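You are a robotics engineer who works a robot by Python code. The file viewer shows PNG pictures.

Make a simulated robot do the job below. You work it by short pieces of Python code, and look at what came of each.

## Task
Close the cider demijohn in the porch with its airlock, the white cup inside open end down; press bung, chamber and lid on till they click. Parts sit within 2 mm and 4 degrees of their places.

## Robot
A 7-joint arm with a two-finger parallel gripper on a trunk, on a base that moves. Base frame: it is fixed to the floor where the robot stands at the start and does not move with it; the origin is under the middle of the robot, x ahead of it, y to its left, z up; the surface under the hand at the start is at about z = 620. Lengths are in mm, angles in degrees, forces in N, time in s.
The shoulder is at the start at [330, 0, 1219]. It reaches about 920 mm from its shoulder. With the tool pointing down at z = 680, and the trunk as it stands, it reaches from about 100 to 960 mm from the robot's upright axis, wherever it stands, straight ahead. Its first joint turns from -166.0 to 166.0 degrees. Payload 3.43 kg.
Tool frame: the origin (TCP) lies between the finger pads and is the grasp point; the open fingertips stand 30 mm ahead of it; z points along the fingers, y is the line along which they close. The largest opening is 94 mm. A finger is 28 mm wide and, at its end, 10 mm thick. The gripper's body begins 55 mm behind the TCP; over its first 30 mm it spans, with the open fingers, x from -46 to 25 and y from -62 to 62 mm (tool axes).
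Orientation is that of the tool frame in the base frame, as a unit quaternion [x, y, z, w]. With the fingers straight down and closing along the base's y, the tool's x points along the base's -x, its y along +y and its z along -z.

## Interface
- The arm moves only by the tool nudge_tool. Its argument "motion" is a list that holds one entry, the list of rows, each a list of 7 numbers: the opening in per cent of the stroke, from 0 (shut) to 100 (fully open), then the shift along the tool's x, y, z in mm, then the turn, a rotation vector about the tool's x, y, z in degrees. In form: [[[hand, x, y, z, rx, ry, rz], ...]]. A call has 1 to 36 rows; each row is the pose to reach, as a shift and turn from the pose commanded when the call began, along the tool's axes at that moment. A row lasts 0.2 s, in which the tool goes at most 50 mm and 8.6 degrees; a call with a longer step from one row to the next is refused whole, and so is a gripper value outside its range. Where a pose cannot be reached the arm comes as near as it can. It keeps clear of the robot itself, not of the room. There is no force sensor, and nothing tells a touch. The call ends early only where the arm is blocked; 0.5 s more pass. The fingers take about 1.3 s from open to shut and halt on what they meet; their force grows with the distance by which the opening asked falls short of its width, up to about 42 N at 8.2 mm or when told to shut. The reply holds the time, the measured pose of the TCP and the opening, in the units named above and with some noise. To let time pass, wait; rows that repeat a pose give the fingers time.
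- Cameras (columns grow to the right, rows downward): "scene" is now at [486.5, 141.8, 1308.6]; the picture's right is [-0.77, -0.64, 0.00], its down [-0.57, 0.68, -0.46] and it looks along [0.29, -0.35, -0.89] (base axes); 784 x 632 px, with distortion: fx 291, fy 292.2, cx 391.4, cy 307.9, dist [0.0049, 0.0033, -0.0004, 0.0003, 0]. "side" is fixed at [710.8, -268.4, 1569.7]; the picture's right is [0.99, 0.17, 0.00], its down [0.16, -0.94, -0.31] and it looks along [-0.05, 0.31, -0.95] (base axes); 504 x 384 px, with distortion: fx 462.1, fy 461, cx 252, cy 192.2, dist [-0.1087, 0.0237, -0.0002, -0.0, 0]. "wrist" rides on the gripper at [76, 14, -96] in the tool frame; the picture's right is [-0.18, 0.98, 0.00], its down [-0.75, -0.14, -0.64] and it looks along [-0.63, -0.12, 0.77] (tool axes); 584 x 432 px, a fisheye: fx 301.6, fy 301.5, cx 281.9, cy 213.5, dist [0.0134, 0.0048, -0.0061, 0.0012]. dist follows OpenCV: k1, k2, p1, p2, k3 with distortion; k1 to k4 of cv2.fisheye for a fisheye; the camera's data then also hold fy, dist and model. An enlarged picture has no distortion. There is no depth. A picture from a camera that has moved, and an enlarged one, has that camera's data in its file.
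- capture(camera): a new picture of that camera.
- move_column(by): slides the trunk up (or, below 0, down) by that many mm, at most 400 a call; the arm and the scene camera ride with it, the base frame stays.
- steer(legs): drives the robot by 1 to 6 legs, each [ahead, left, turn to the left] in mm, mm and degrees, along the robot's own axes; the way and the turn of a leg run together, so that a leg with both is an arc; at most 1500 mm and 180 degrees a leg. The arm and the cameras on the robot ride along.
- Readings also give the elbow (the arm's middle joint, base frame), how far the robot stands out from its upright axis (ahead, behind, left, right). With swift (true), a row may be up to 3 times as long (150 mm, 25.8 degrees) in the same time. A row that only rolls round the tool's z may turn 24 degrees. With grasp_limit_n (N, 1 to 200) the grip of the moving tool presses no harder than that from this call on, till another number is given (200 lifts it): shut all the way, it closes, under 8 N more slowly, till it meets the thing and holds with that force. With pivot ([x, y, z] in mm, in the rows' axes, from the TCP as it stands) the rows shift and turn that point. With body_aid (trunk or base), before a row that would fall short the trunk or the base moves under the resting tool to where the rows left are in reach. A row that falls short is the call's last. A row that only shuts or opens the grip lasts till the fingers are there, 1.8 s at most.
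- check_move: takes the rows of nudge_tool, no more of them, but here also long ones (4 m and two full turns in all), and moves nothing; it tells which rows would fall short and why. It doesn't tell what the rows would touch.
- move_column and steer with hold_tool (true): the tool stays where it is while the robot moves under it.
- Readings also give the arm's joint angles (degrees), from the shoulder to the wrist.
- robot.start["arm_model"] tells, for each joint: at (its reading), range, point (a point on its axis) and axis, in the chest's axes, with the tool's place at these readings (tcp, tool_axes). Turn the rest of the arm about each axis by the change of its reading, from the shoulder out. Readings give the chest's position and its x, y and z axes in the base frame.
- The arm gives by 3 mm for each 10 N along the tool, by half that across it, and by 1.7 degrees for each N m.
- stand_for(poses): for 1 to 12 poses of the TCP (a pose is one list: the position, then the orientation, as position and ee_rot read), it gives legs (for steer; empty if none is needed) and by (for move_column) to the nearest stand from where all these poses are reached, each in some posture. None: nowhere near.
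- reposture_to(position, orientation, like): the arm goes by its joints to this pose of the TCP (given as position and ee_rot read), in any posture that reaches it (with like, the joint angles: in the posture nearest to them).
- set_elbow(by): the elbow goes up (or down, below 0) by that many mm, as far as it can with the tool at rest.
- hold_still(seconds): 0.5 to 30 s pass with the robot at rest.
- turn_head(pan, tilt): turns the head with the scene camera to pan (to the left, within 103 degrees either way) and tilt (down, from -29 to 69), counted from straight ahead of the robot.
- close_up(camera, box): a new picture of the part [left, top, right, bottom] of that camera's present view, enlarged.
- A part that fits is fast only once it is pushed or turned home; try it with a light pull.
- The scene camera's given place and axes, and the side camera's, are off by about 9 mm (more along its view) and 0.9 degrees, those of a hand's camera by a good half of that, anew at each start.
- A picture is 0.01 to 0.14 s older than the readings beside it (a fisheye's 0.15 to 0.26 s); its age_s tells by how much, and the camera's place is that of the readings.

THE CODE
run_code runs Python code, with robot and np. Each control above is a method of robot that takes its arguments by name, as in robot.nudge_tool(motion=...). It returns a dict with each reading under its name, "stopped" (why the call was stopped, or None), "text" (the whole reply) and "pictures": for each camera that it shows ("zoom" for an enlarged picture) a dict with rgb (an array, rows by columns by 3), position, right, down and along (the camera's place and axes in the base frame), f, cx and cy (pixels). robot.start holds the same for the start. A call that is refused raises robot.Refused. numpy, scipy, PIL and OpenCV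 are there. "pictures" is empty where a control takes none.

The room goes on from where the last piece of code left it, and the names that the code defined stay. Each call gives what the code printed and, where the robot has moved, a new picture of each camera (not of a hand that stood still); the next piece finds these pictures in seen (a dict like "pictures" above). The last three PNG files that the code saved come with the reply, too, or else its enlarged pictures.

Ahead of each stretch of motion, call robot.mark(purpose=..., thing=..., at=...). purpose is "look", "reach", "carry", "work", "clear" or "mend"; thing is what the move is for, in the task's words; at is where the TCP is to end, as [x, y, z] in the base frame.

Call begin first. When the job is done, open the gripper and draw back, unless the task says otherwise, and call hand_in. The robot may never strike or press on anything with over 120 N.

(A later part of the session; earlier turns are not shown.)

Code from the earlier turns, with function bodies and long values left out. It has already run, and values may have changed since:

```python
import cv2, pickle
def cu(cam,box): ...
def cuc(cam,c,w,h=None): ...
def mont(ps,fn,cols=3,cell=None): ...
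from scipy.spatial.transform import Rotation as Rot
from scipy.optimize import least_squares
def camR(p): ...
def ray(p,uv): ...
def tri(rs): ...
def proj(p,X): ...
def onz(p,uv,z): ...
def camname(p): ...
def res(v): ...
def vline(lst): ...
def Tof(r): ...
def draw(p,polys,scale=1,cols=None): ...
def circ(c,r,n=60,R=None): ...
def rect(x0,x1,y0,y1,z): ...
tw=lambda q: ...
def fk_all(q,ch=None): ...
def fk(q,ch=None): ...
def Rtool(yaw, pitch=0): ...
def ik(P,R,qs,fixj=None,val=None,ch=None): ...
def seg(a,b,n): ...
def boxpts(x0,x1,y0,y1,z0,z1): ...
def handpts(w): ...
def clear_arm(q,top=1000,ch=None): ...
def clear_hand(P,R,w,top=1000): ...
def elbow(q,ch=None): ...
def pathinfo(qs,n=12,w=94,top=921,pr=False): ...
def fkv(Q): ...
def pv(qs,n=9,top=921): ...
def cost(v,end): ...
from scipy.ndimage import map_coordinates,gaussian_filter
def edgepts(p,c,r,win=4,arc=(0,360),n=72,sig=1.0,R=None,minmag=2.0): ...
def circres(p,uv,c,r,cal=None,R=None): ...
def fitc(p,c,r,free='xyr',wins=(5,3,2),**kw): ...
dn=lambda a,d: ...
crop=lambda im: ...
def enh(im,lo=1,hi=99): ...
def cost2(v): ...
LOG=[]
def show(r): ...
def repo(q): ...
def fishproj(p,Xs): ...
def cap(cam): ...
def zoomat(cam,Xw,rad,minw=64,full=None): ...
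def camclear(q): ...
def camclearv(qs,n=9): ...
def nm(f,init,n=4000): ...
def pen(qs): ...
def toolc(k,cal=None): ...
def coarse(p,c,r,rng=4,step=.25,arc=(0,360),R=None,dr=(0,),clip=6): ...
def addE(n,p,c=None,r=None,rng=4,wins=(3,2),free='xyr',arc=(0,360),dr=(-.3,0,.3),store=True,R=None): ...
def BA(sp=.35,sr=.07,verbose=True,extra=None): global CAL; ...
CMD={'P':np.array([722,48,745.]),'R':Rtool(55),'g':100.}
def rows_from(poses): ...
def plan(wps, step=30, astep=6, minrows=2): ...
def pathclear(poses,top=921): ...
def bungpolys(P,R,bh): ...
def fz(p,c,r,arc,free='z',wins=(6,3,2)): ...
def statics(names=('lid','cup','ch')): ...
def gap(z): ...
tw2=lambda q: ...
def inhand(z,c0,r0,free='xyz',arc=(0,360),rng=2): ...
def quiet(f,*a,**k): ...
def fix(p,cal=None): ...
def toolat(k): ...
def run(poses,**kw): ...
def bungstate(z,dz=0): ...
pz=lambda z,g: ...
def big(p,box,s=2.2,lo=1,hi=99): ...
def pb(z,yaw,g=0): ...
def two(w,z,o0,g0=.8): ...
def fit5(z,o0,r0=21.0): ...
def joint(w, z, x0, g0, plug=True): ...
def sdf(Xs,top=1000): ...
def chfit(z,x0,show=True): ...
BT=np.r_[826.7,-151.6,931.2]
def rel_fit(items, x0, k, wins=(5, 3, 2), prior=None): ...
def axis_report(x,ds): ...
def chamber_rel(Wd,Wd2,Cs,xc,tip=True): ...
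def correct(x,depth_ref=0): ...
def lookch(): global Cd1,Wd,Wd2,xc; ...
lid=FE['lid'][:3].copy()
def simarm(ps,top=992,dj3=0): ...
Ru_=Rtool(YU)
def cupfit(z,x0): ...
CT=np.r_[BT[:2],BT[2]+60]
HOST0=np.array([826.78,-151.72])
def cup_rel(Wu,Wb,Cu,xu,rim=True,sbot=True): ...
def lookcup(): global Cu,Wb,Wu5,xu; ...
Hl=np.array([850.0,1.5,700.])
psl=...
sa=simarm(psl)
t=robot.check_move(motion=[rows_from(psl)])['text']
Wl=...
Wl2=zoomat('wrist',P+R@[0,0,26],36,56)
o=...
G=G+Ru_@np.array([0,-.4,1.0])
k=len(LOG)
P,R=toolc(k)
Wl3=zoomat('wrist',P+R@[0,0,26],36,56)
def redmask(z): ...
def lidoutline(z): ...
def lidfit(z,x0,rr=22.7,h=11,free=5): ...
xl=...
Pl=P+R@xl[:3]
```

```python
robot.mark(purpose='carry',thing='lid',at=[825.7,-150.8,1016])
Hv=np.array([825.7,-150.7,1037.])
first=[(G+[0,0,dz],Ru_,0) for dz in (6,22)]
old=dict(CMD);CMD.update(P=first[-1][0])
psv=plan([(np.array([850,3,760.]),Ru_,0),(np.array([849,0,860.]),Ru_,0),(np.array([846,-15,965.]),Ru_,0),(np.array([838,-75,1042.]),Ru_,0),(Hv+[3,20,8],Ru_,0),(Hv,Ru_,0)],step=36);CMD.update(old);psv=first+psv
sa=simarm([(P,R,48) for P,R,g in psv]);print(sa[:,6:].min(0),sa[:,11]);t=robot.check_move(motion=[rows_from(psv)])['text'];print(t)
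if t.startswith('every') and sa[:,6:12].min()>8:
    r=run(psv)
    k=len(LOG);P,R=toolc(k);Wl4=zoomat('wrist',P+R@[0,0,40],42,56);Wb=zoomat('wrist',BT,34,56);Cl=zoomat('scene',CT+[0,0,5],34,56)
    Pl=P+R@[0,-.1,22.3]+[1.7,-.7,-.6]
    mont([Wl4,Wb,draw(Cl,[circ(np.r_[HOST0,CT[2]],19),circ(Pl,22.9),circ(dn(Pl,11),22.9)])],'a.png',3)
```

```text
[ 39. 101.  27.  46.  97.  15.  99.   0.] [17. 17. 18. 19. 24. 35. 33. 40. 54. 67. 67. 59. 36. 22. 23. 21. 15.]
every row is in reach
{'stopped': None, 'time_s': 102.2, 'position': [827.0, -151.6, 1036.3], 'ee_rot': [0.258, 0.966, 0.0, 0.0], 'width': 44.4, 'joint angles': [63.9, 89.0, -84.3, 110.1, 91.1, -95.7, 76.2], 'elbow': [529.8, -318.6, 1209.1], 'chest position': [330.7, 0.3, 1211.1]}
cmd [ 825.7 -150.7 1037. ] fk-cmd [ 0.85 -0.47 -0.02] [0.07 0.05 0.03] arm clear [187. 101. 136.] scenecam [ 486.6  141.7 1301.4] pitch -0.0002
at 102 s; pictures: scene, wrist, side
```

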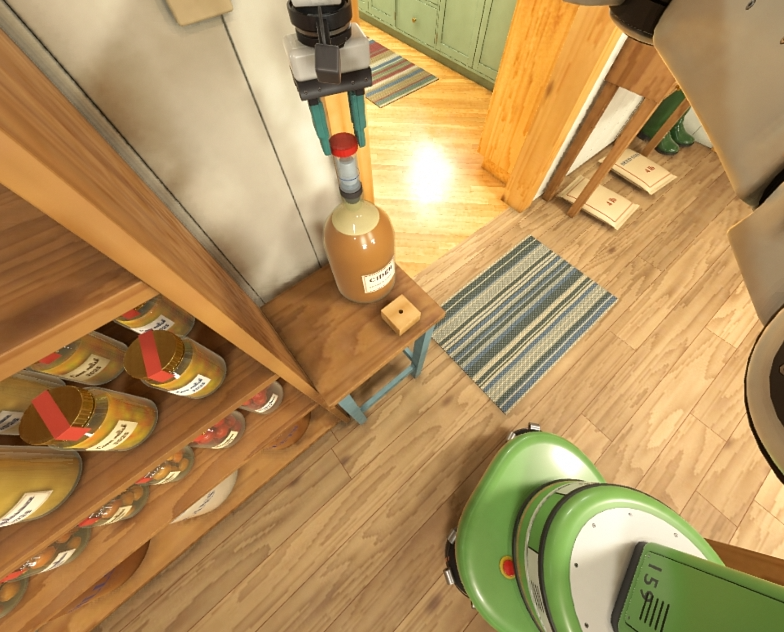

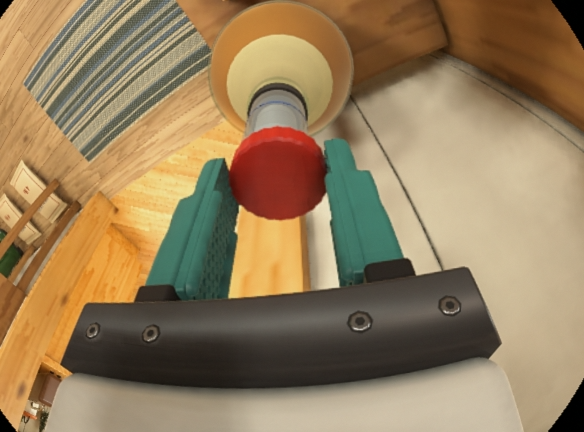

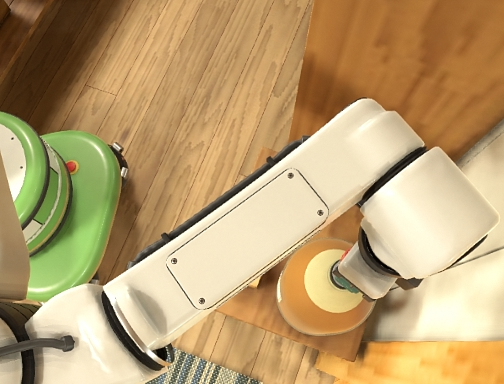

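View /workdir/runs/start0/a.png

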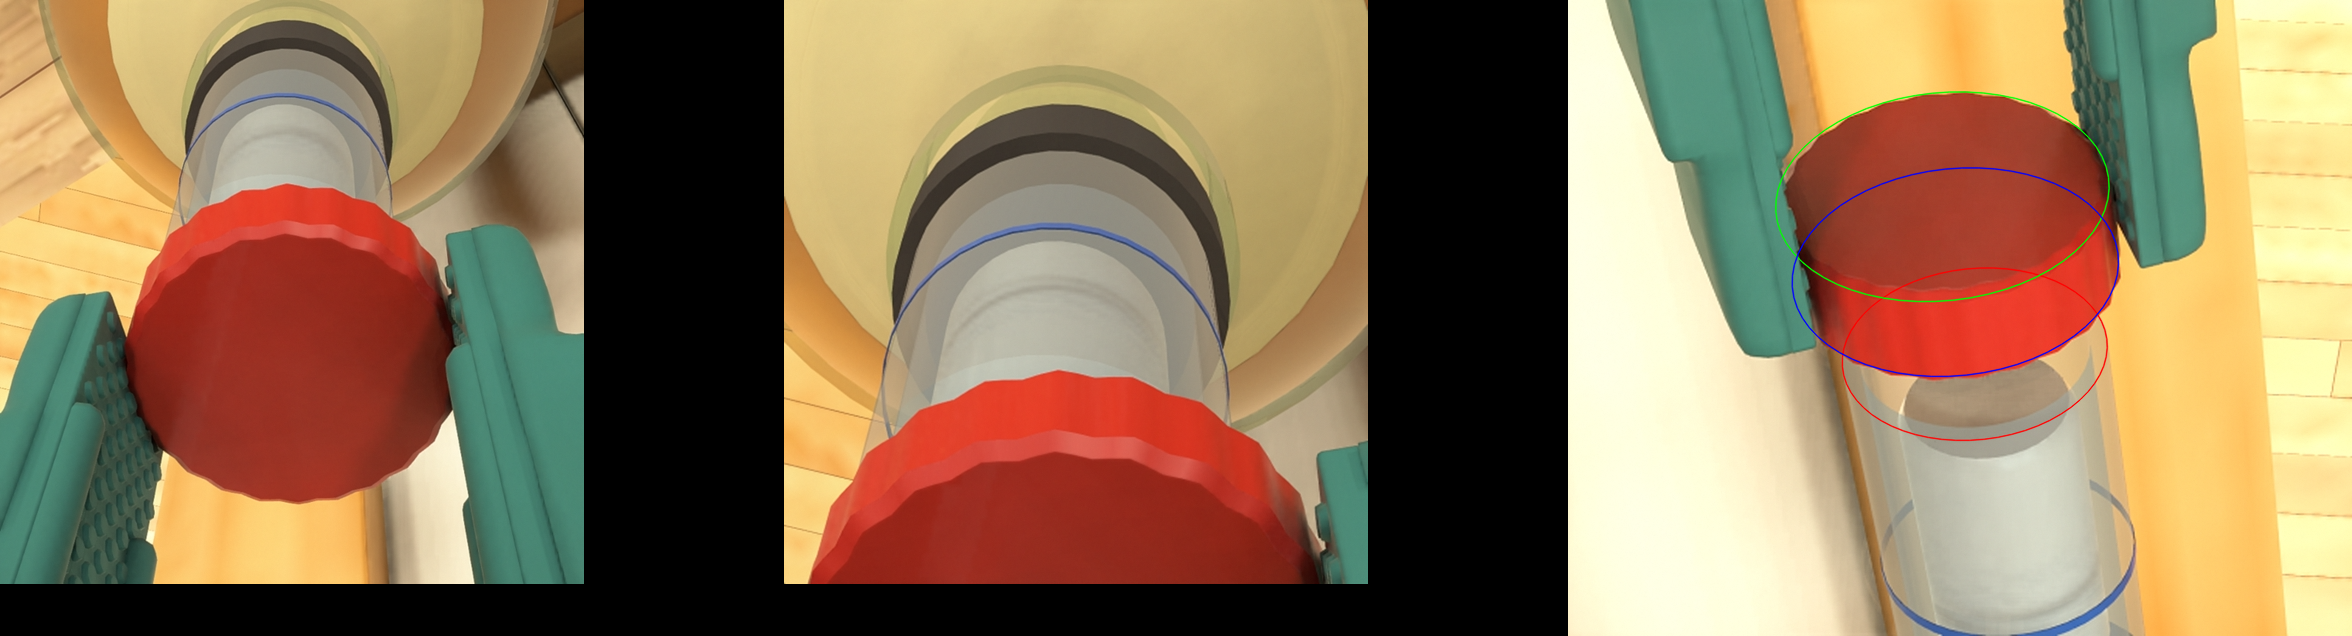

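```python
def rel_fit2(items,x0,wins=(9,6,5)):
    # as rel_fit, with the lid's radius and skirt height free (x[10], x[11])
    x=np.array(x0,float)
    def geo(x,p,kind,d,rr):
        sh=x[5:8] if p['cam']=='wrist' else np.zeros(3)
        if kind=='h':return np.r_[x[8:10],BT[2]-d]-sh,rr,np.eye(3)
        Rl=Rot.from_rotvec(np.radians([x[3],x[4],0])).as_matrix();return x[:3]-Rl[:,2]*(x[11] if d=='b' else d)-sh,x[10]+rr,Rl
    for w in wins:
        uvs=[]
        for p,kind,d,rr,arc in items:
            c,r_,Rl=geo(x,p,kind,d,rr);uvs.append(edgepts(p,c,r_,w if kind=='p' else min(w,max(3,w-3)),arc=arc,R=Rl,n=70 if kind=='p' else 40,minmag=1.0 if kind=='h' else 5))
        def f(x):
            o=[]
            for (p,kind,d,rr,arc),uv in zip(items,uvs):
                if len(uv):c,r_,Rl=geo(x,p,kind,d,rr);o.append(circres(p,uv,c,r_,R=Rl)/(4 if kind=='p' else 1))
            return np.concatenate(o+[x[5:8]/3,x[3:5]/1.0,[(x[10]-22.8)/.3,(x[11]-11)/.5]])
        s=least_squares(f,x,loss='cauchy',f_scale=.8);x=s.x
    out={}
    for (p,kind,d,rr,arc),uv in zip(items,uvs):
        c,r_,Rl=geo(x,p,kind,d,rr);e=circres(p,uv,c,r_,R=Rl) if len(uv) else np.zeros(1);print('  ',p['cam'],kind,d,rr,len(uv),np.median(abs(e)).round(2))
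        out.setdefault(id(p),(p,[]))[1].append(circ(c,r_,R=Rl))
    return x,[draw(p,pl) for p,pl in out.values()]
def lid_rel(Wl,Wb,Cl,xl,rim=True):
    k=Wl['stop'];P,R=toolc(k);az=np.degrees(np.arctan2(R[1,0],R[0,0]))%360
    vbw,_=quiet(addE,'bung',Wb,c=BT-[0,0,12.07],r=21,rng=3.5,arc=(az-55,az+55),store=False,dr=(0,),free='xy')
    shw=np.r_[HOST0-vbw[:2],-.5]
    x0=np.r_[P+R@xl[:3]+shw,0,0,shw,HOST0,22.8,11]
    items=[(Wl,'p','b',0,(az-60,az+60)),(Wl,'p',0,0,(az+120,az+240)),(Wb,'h',12.07,21,(az-55,az+55)),(Wb,'h',0,19,(az-55,az+55)),(Wb,'h',0,21,(az-75,az+75)),
           (Cl,'p','b',0,(85,215)),(Cl,'p',-1,-1,(275,370))]
    if rim:items+=[(Cl,'h',-60,19,(70,210)),(Cl,'h',-60,16.5,(70,210))]
    else:items+=[(rim_ref,'h',0,21,(50,230)),(rim_ref,'h',12.07,21,(70,210))]
    x,ii=rel_fit2(items,x0);axis_report(x,(0,x[11]));print('r,h',x[10:]);return x,ii
xl=np.array([0,-.1,22.3]);x,ii=lid_rel(Wl4,Wb,Cl,xl);mont(ii,'a.png',3)
```

```text
wrist p b 0 70 1.73
   wrist p 0 0 70 0.86
   wrist h 12.07 21 40 0.23
   wrist h 0 19 40 0.21
   wrist h 0 21 39 0.22
   scene p b 0 65 1.47
   scene p -1 -1 59 2.08
   scene h -60 19 34 0.23
   scene h -60 16.5 40 0.22
depth 0 offset [2.25 0.38] above bung 82.34
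depth 11.291454740829083 offset [2.16 0.76] above bung 71.06
tilt [1.93 0.45] wrist shift [1.67 1.21 1.08] host [ 826.89 -151.97]
r,h [23.41 11.29]
at 102 s; pictures: none, as the robot has not moved
```

View /workdir/runs/start0/a.png

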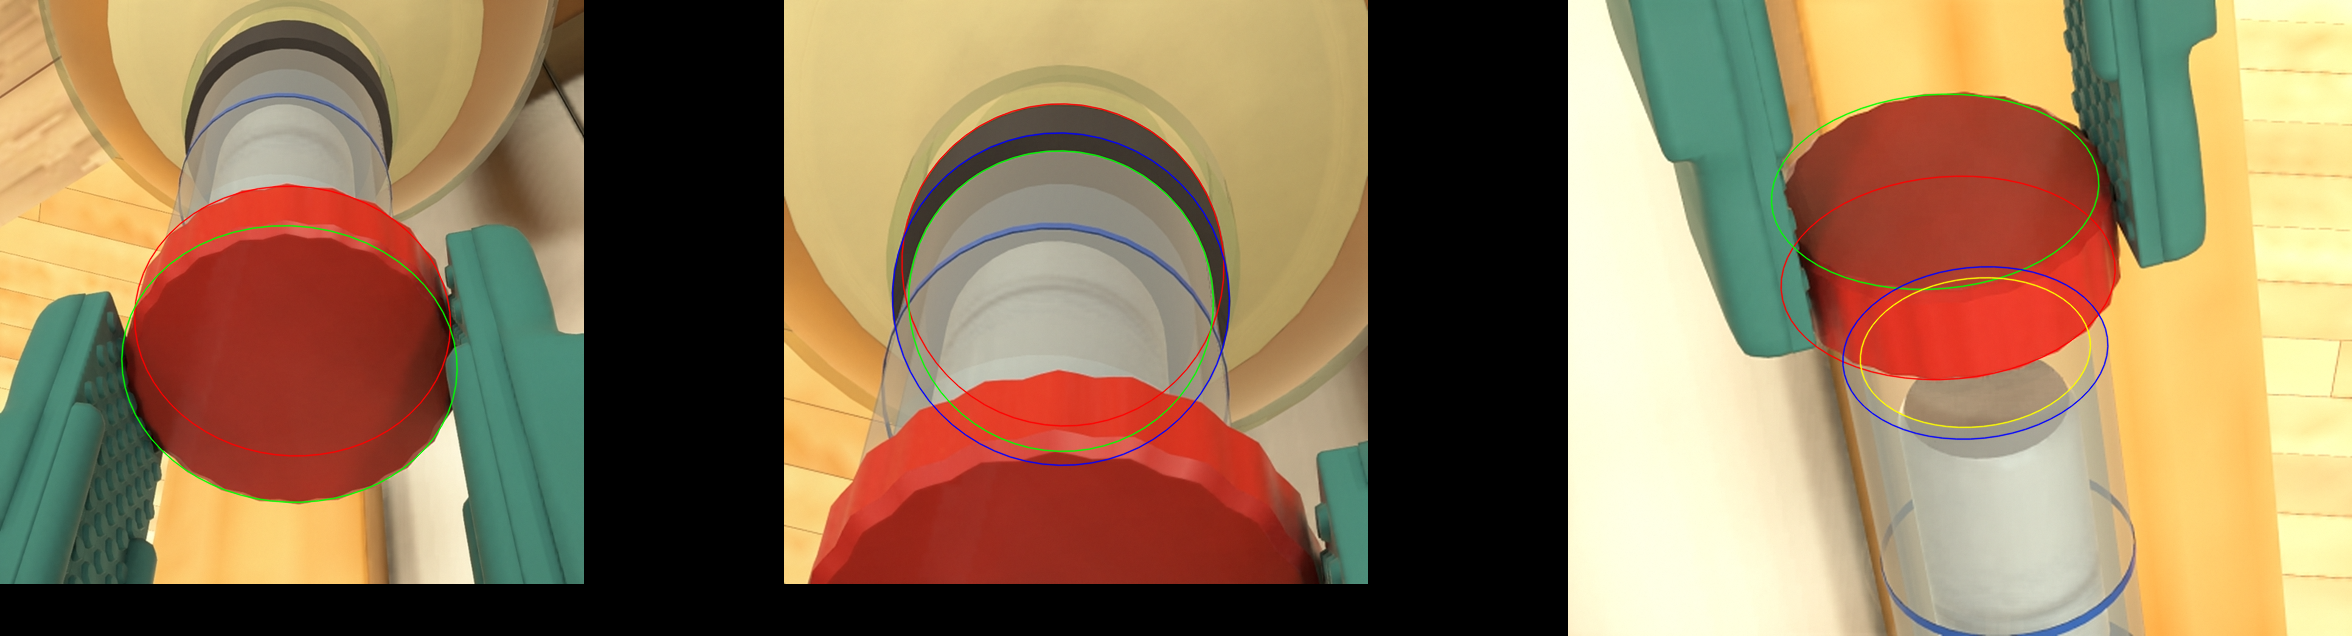

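```python
import inspect
P,R=toolc(len(LOG));print(P,R)
Wl4=zoomat('wrist',P+R@[0,0,40],42,56);Wb=zoomat('wrist',BT,34,56);Cl=zoomat('scene',CT+[0,0,5],34,56);Sl=zoomat('side',CT+[0,0,5],34,56)
```

```text
[ 826.55 -151.17 1036.98] [[-0.87  0.5  -0.  ]
 [ 0.5   0.87  0.  ]
 [ 0.    0.   -1.  ]]
at 102 s; pictures: 429_zoom.png, 431_zoom.png, 433_zoom.png
```

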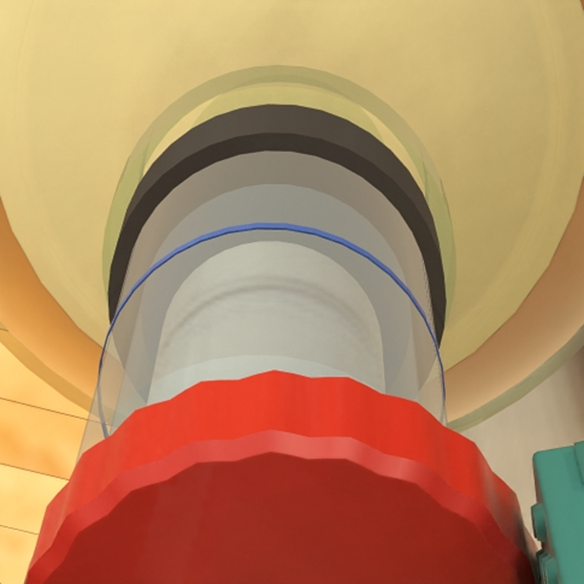

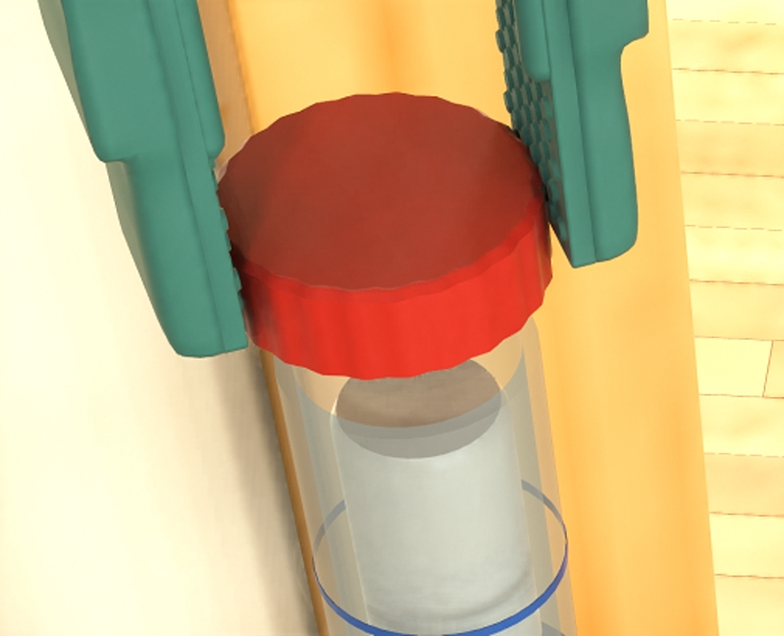

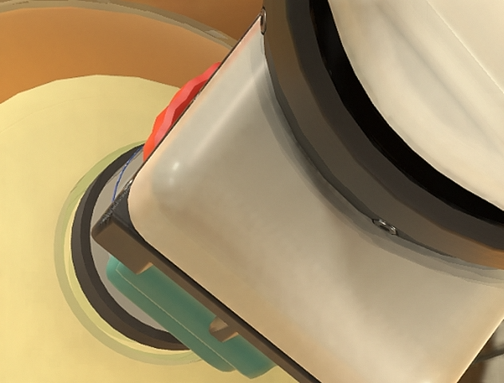

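```python
robot.mark(purpose='carry',thing='lid',at=[824.4,-150.6,1017])
Rk=Ru_;A=np.array([824.4,-150.55,0])
r=run([pz(1034,0),pz(1030.5,0),pz(1028,0)])
P,R=toolc(len(LOG))
Wl4=zoomat('wrist',P+R@[0,0,40],42,56);Wb=zoomat('wrist',BT,34,56);Cl=zoomat('scene',CT+[0,0,5],34,56)
def simple(Wb,Wl,Cl,xl=[0,-.1,22.3]):
    k=Wl['stop'];P,R=toolc(k);az=np.degrees(np.arctan2(R[1,0],R[0,0]))%360
    vbw,_=quiet(addE,'bung',Wb,c=BT-[0,0,12.07],r=21,rng=3.5,arc=(az-55,az+55),store=False,dr=(0,),free='xy')
    shw=np.r_[HOST0-vbw[:2],-.5];Pl=P+R@np.array(xl)+shw
    print('shw',shw,'lid',Pl,'offset',Pl[:2]-HOST0,'bottom above rim',Pl[2]-11-CT[2])
    a=draw(Cl,[circ(Pl,23),circ(dn(Pl,11),23),circ(CT,19),circ(dn(Pl,-1),22)])
    b=draw(Wl,[circ(Pl-shw,23),circ(dn(Pl,11)-shw,23),circ(CT-shw,19),circ(BT-shw,21),circ(BT-shw,19)])
    return Pl,[a,b]
Pl,ii=simple(Wb,Wl4,Cl);mont(ii,'a.png',2)
```

```text
{'stopped': None, 'time_s': 103.2, 'position': [824.8, -150.2, 1026.5], 'ee_rot': [0.258, 0.966, -0.001, 0.0], 'width': 44.4, 'joint angles': [64.3, 88.2, -85.2, 110.8, 90.0, -95.2, 76.4], 'elbow': [526.6, -317.7, 1203.4], 'chest position': [330.6, 0.2, 1211.1]}
cmd [ 824.4  -150.55 1028.  ] fk-cmd [-0.38 -0.9  -0.61] [-0.04  0.02  0.03] arm clear [188. 104. 127.] scenecam [ 486.6  141.6 1301.4] pitch -0.0002
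shw [ 1.49 -0.33 -0.5 ] lid [ 825.44 -151.88 1004.59] offset [-1.34 -0.16] bottom above rim 2.3905312174599658
at 103 s; pictures: scene, wrist, side, a.png
```

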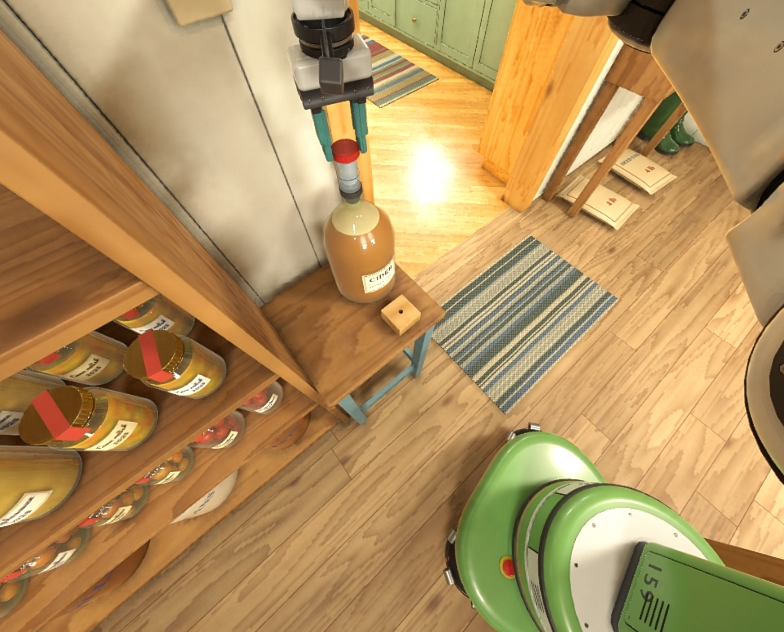

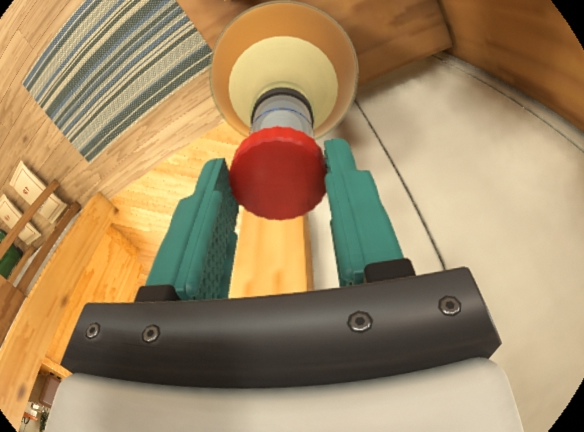

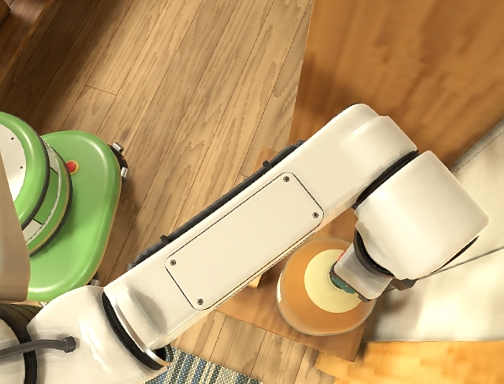

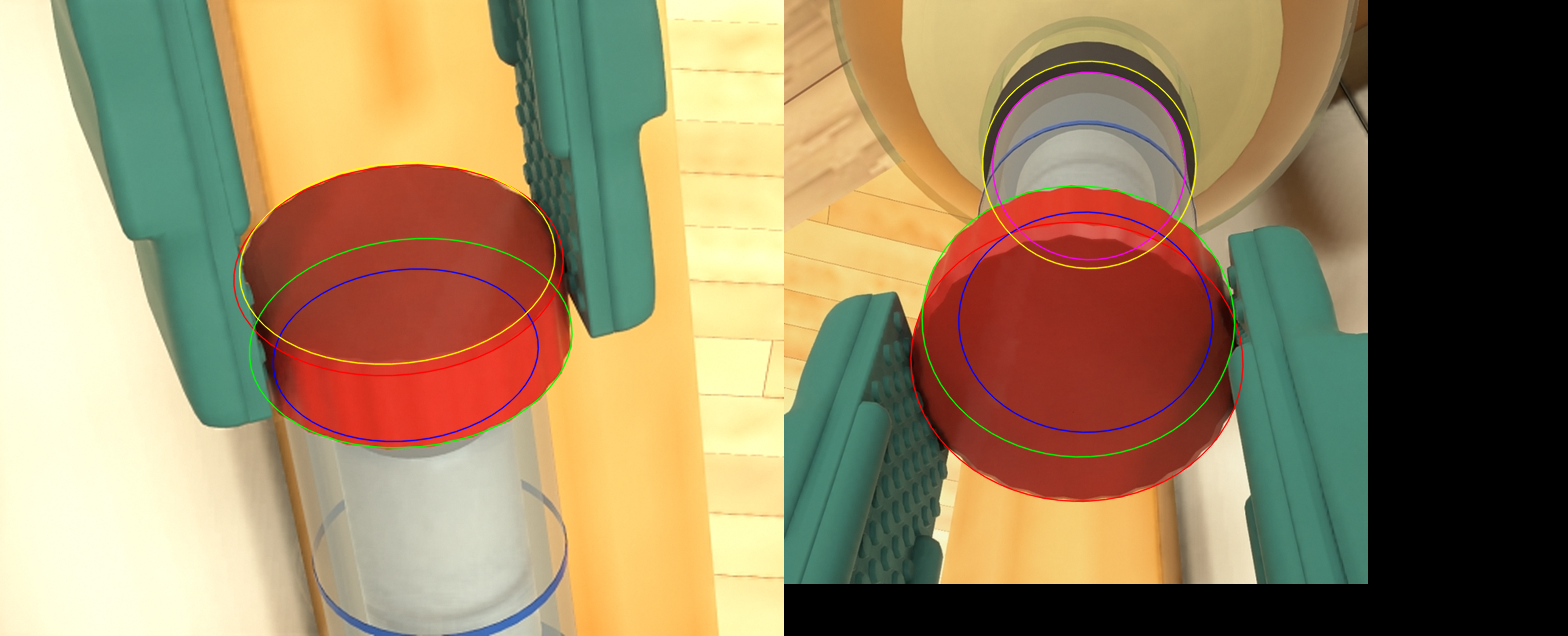

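```python
print(LOG[-1].keys() if isinstance(LOG[-1],dict) else type(LOG[-1]))
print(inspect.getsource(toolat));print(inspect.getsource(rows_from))
for k in range(len(LOG)-14,len(LOG)+1):
    P,R=toolat(k);print(k,P.round(2), LOG[k-1].get('position'))
x,ii=lid_rel(Wl4,Wb,Cl,np.array([0,-.1,22.3]),rim=False)
mont(ii,'a.png',2)
```

```text
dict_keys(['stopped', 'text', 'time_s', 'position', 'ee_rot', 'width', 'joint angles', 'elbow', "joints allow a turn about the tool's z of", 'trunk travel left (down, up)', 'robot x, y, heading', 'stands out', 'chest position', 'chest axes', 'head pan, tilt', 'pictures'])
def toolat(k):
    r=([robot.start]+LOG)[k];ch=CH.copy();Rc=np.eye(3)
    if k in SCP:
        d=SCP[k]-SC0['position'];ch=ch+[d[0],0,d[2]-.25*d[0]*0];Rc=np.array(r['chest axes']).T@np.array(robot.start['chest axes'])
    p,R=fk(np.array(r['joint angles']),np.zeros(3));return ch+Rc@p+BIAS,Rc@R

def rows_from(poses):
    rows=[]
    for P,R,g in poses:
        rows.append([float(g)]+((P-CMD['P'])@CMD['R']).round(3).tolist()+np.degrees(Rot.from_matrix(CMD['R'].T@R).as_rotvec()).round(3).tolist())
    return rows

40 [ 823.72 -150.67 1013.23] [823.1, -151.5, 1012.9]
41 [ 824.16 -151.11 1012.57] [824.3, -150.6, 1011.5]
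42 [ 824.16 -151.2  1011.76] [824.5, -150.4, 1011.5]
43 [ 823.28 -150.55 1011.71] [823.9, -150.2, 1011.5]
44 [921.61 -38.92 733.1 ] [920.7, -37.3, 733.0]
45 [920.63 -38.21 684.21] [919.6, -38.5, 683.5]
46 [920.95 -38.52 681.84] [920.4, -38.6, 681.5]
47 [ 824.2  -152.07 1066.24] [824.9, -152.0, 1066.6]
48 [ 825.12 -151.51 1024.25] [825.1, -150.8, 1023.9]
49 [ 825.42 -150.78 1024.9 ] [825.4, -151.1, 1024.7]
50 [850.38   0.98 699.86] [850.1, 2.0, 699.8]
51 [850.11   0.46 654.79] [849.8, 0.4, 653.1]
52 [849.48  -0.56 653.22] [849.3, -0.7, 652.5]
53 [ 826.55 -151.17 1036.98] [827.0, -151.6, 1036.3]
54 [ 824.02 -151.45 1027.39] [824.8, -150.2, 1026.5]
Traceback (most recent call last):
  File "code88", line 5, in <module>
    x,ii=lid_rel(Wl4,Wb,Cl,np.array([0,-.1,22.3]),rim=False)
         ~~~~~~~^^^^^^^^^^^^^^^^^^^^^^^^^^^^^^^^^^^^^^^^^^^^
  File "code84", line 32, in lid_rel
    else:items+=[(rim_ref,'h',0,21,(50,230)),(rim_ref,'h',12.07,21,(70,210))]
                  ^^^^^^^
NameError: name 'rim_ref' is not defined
at 103 s; pictures: none, as the robot has not moved
```

```python
A=np.array([825.3,-150.45,0])
robot.mark(purpose='work',thing='lid',at=[825.3,-150.45,1017])
r=run([pz(z,0) for z in (1027.2,1026.2,1025.2,1024.2,1023.2,1022.2)])
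P,R=toolc(len(LOG))
Wl4=zoomat('wrist',P+R@[0,0,40],42,56);Wb=zoomat('wrist',BT,34,56);Cl=zoomat('scene',CT+[0,0,5],34,56)
Pl,ii=simple(Wb,Wl4,Cl);mont(ii,'a.png',2)
```

```text
{'stopped': None, 'time_s': 104.7, 'position': [824.8, -151.7, 1022.2], 'ee_rot': [0.259, 0.966, -0.001, -0.001], 'width': 44.4, 'joint angles': [64.2, 87.7, -85.6, 110.6, 89.5, -95.0, 76.2], 'elbow': [525.6, -320.1, 1201.3], 'chest position': [330.7, 0.2, 1211.0]}
cmd [ 825.3  -150.45 1022.2 ] fk-cmd [-0.57 -0.86  0.  ] [0.05 0.12 0.11] arm clear [188. 102. 121.] scenecam [ 486.6  141.6 1301.4] pitch -0.0002
shw [ 1.74 -1.33 -0.5 ] lid [ 826.37 -152.71  999.4 ] offset [-0.41 -0.99] bottom above rim -2.799843788907765
at 105 s; pictures: scene, wrist, side, a.png
```

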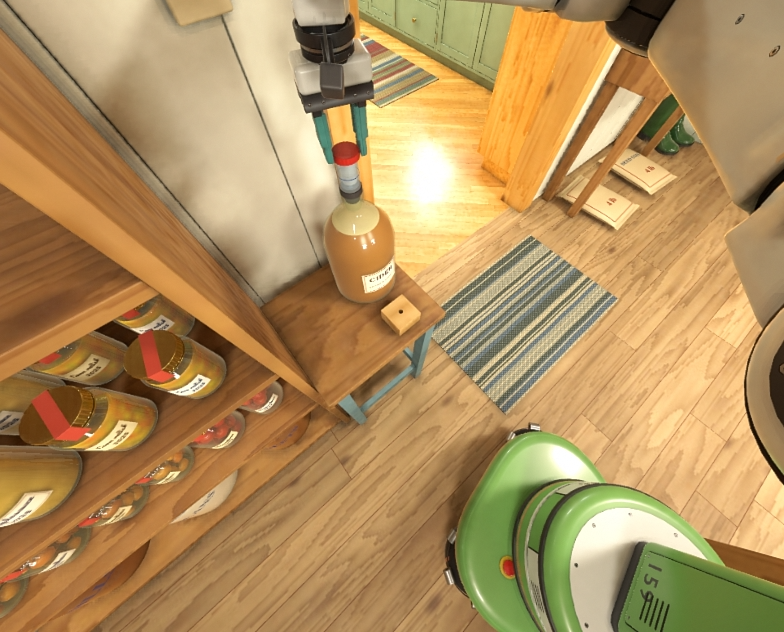

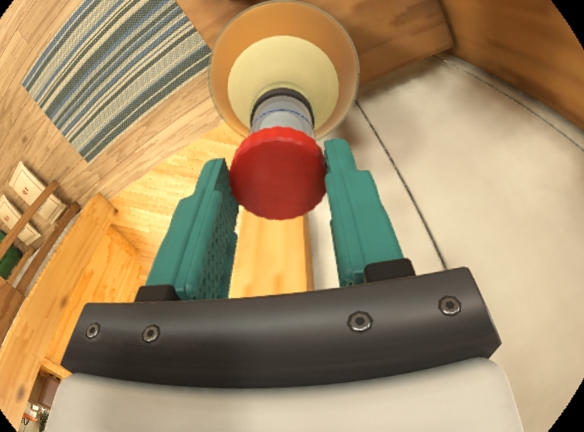

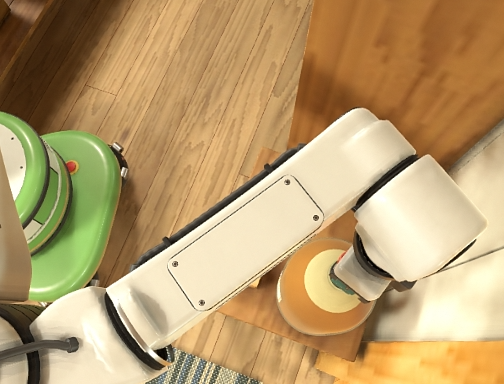

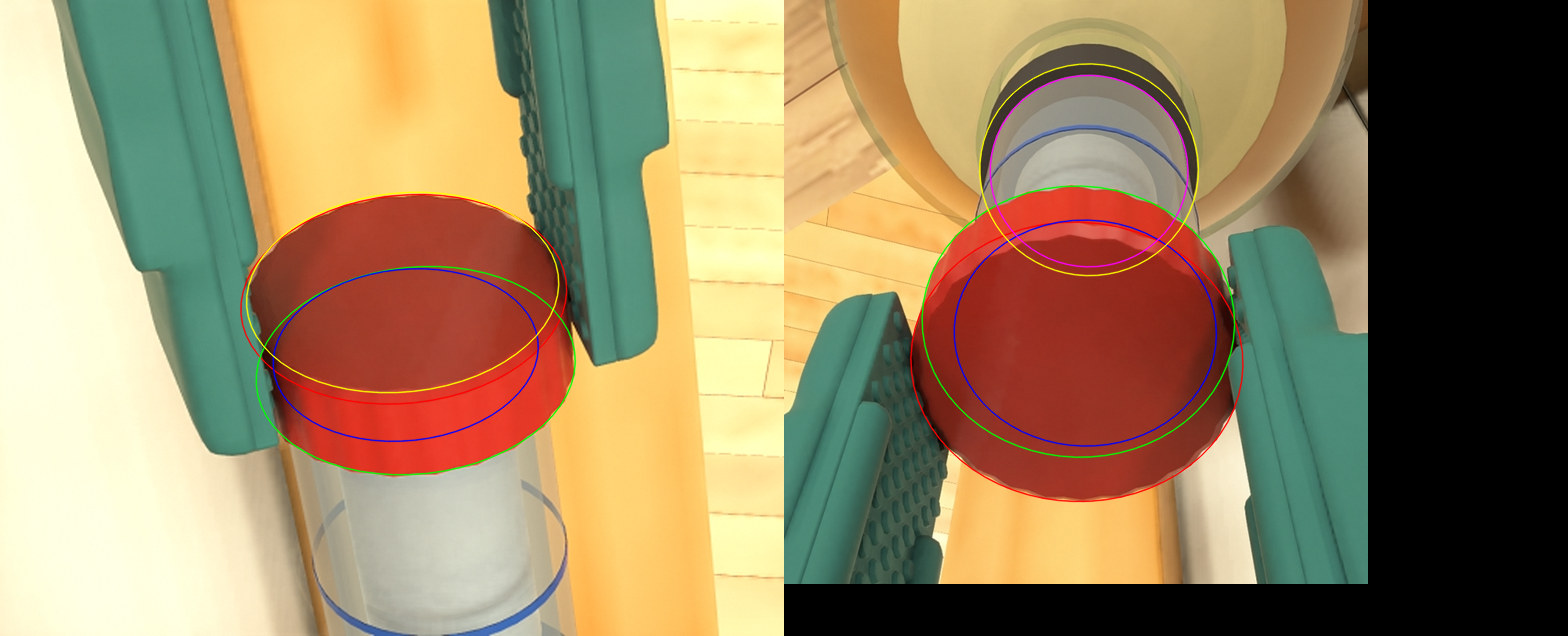

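```python
A=np.array([825.55,-149.8,0])
r=run([pz(z,0) for z in (1021.8,1021,1020,1019,1018)])
P,R=toolc(len(LOG))
Wl4=zoomat('wrist',P+R@[0,0,40],42,56);Wb=zoomat('wrist',BT,34,56);Cl=zoomat('scene',CT+[0,0,5],34,56)
Pl,ii=simple(Wb,Wl4,Cl);mont(ii,'a.png',2)
```

```text
{'stopped': None, 'time_s': 105.9, 'position': [825.5, -150.6, 1019.0], 'ee_rot': [0.258, 0.966, 0.0, -0.001], 'width': 44.4, 'joint angles': [64.1, 87.4, -85.9, 110.6, 89.0, -94.8, 76.3], 'elbow': [523.5, -318.4, 1195.3], 'chest position': [330.6, 0.3, 1211.1]}
cmd [ 825.55 -149.8  1018.  ] fk-cmd [-0.21 -0.84  0.95] [-0.02  0.02  0.08] arm clear [187. 102. 118.] scenecam [ 486.5  141.6 1301.4] pitch -0.0002
shw [ 0.75 -0.86 -0.5 ] lid [ 826.04 -151.59  996.15] offset [-0.74  0.13] bottom above rim -6.05404365713116
at 106 s; pictures: scene, wrist, side, a.png
```

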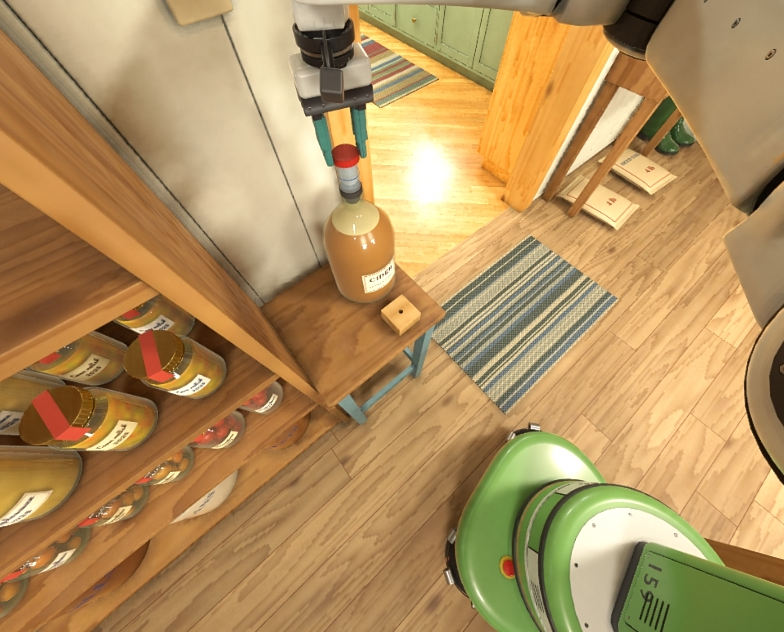

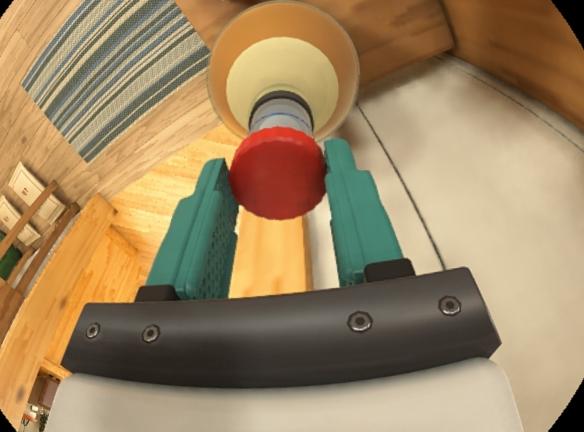

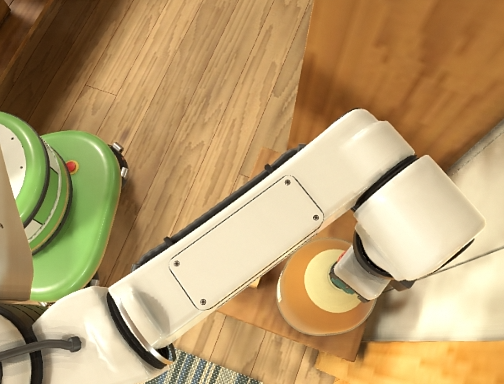

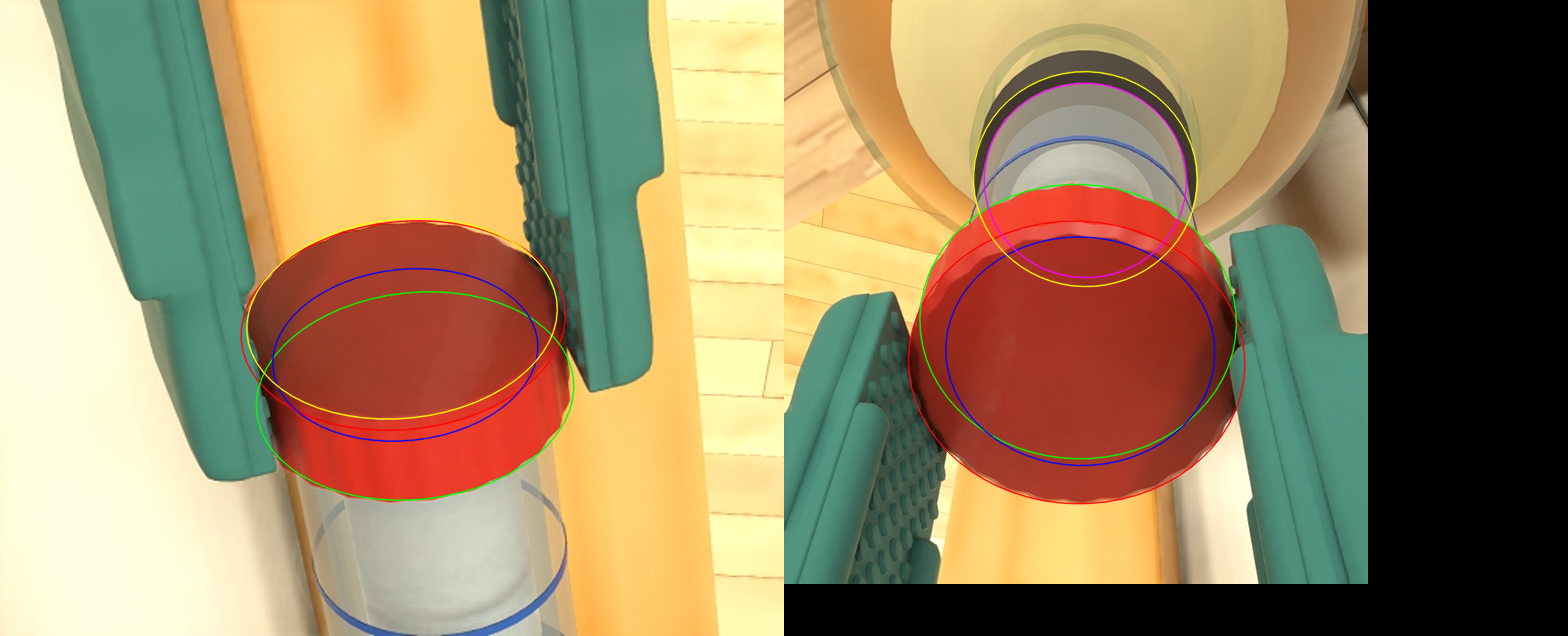

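```python
A=np.array([825.9,-149.9,0])
robot.mark(purpose='work',thing='lid',at=[825.9,-149.9,1015])
r=run([pz(z,0) for z in (1017.2,1016.2,1015,1013.5,1011.5,1009,1006.5,1004.5,1004)])
P,R=toolc(len(LOG))
Wl4=zoomat('wrist',P+R@[0,0,40],42,56);Wb=zoomat('wrist',BT,34,56);Cl=zoomat('scene',CT+[0,0,5],34,56)
Pl,ii=simple(Wb,Wl4,Cl);mont(ii,'a.png',2)
```

```text
{'stopped': None, 'time_s': 107.9, 'position': [825.7, -150.7, 1016.3], 'ee_rot': [0.257, 0.966, -0.001, 0.001], 'width': 44.4, 'joint angles': [64.0, 87.0, -86.0, 110.4, 88.4, -94.9, 76.2], 'elbow': [524.9, -319.4, 1194.6], 'chest position': [329.4, 0.1, 1211.8]}
cmd [ 825.9 -149.9 1004. ] fk-cmd [-0.41 -1.63 13.66] [-0.18 -0.12  0.03] arm clear [187. 101. 116.] scenecam [ 485.3  141.7 1302.1] pitch 0.0008
shw [ 1.28  0.27 -0.5 ] lid [ 826.77 -151.41  994.86] offset [-0.01  0.31] bottom above rim -7.343732496079724
at 108 s; pictures: scene, wrist, side, a.png
```

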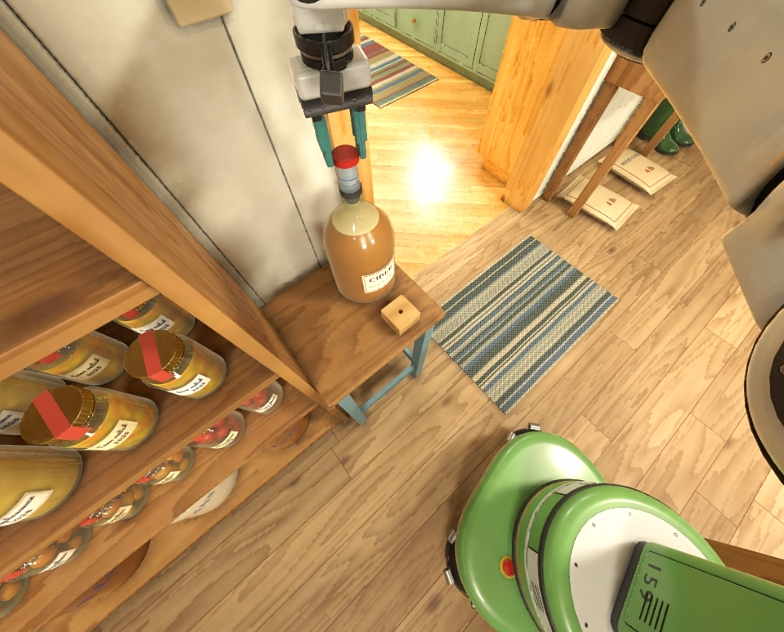

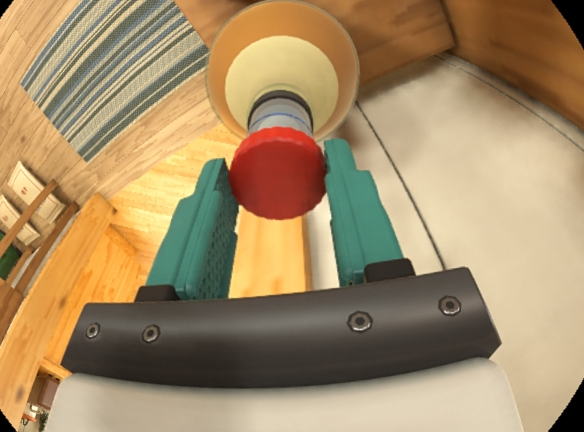

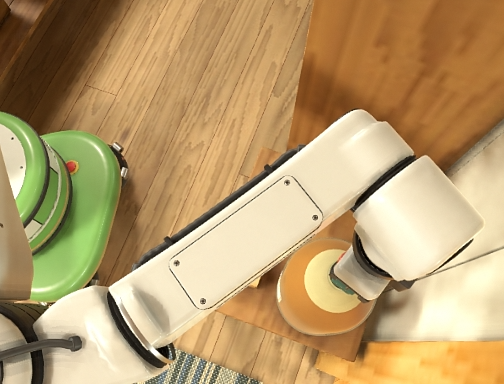

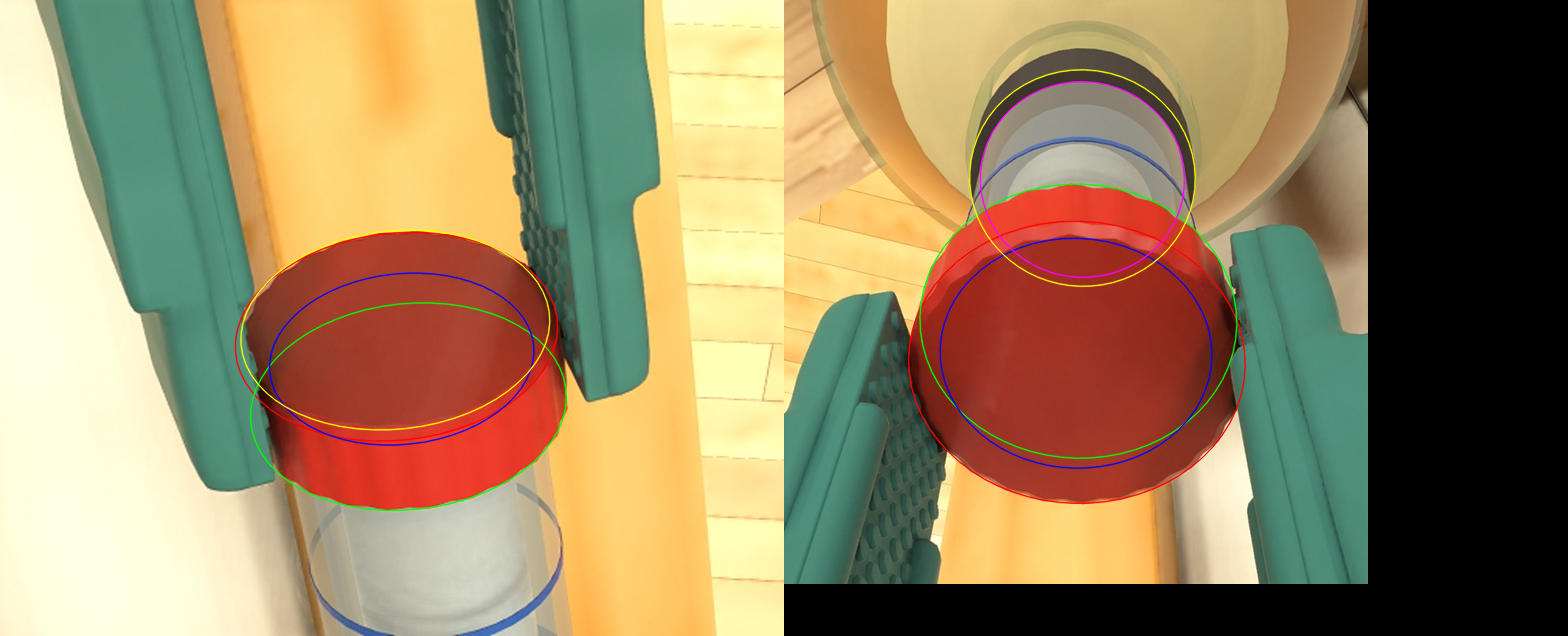

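```python
Cl_press,Wb_press=Cl,Wb
A=np.array([825.7,-150.1,0])
r=run([pz(z,0) for z in (1008,1013,1016.5,1018.5,1019.8)])
P,R=toolc(len(LOG))
Wl4=zoomat('wrist',P+R@[0,0,40],42,56);Wb=zoomat('wrist',BT,34,56);Cl=zoomat('scene',CT+[0,0,5],34,56)
Pl,ii=simple(Wb,Wl4,Cl);mont(ii,'a.png',2)
```

```text
{'stopped': None, 'time_s': 109.3, 'position': [826.4, -150.1, 1019.0], 'ee_rot': [0.258, 0.966, -0.001, 0.0], 'width': 44.4, 'joint angles': [64.1, 88.1, -86.0, 110.5, 89.6, -94.5, 76.3], 'elbow': [523.2, -314.2, 1201.5], 'chest position': [329.9, 0.9, 1210.4]}
cmd [ 825.7 -150.1 1019.8] fk-cmd [-0.22 -0.92  0.99] [-0.06  0.03  0.03] arm clear [187. 102. 121.] scenecam [ 486.4  141.7 1300.3] pitch -0.0002
shw [ 0.71  0.32 -0.5 ] lid [ 826.13 -150.8   997.99] offset [-0.65  0.92] bottom above rim -4.21245827408552
at 109 s; pictures: scene, wrist, side, a.png
```

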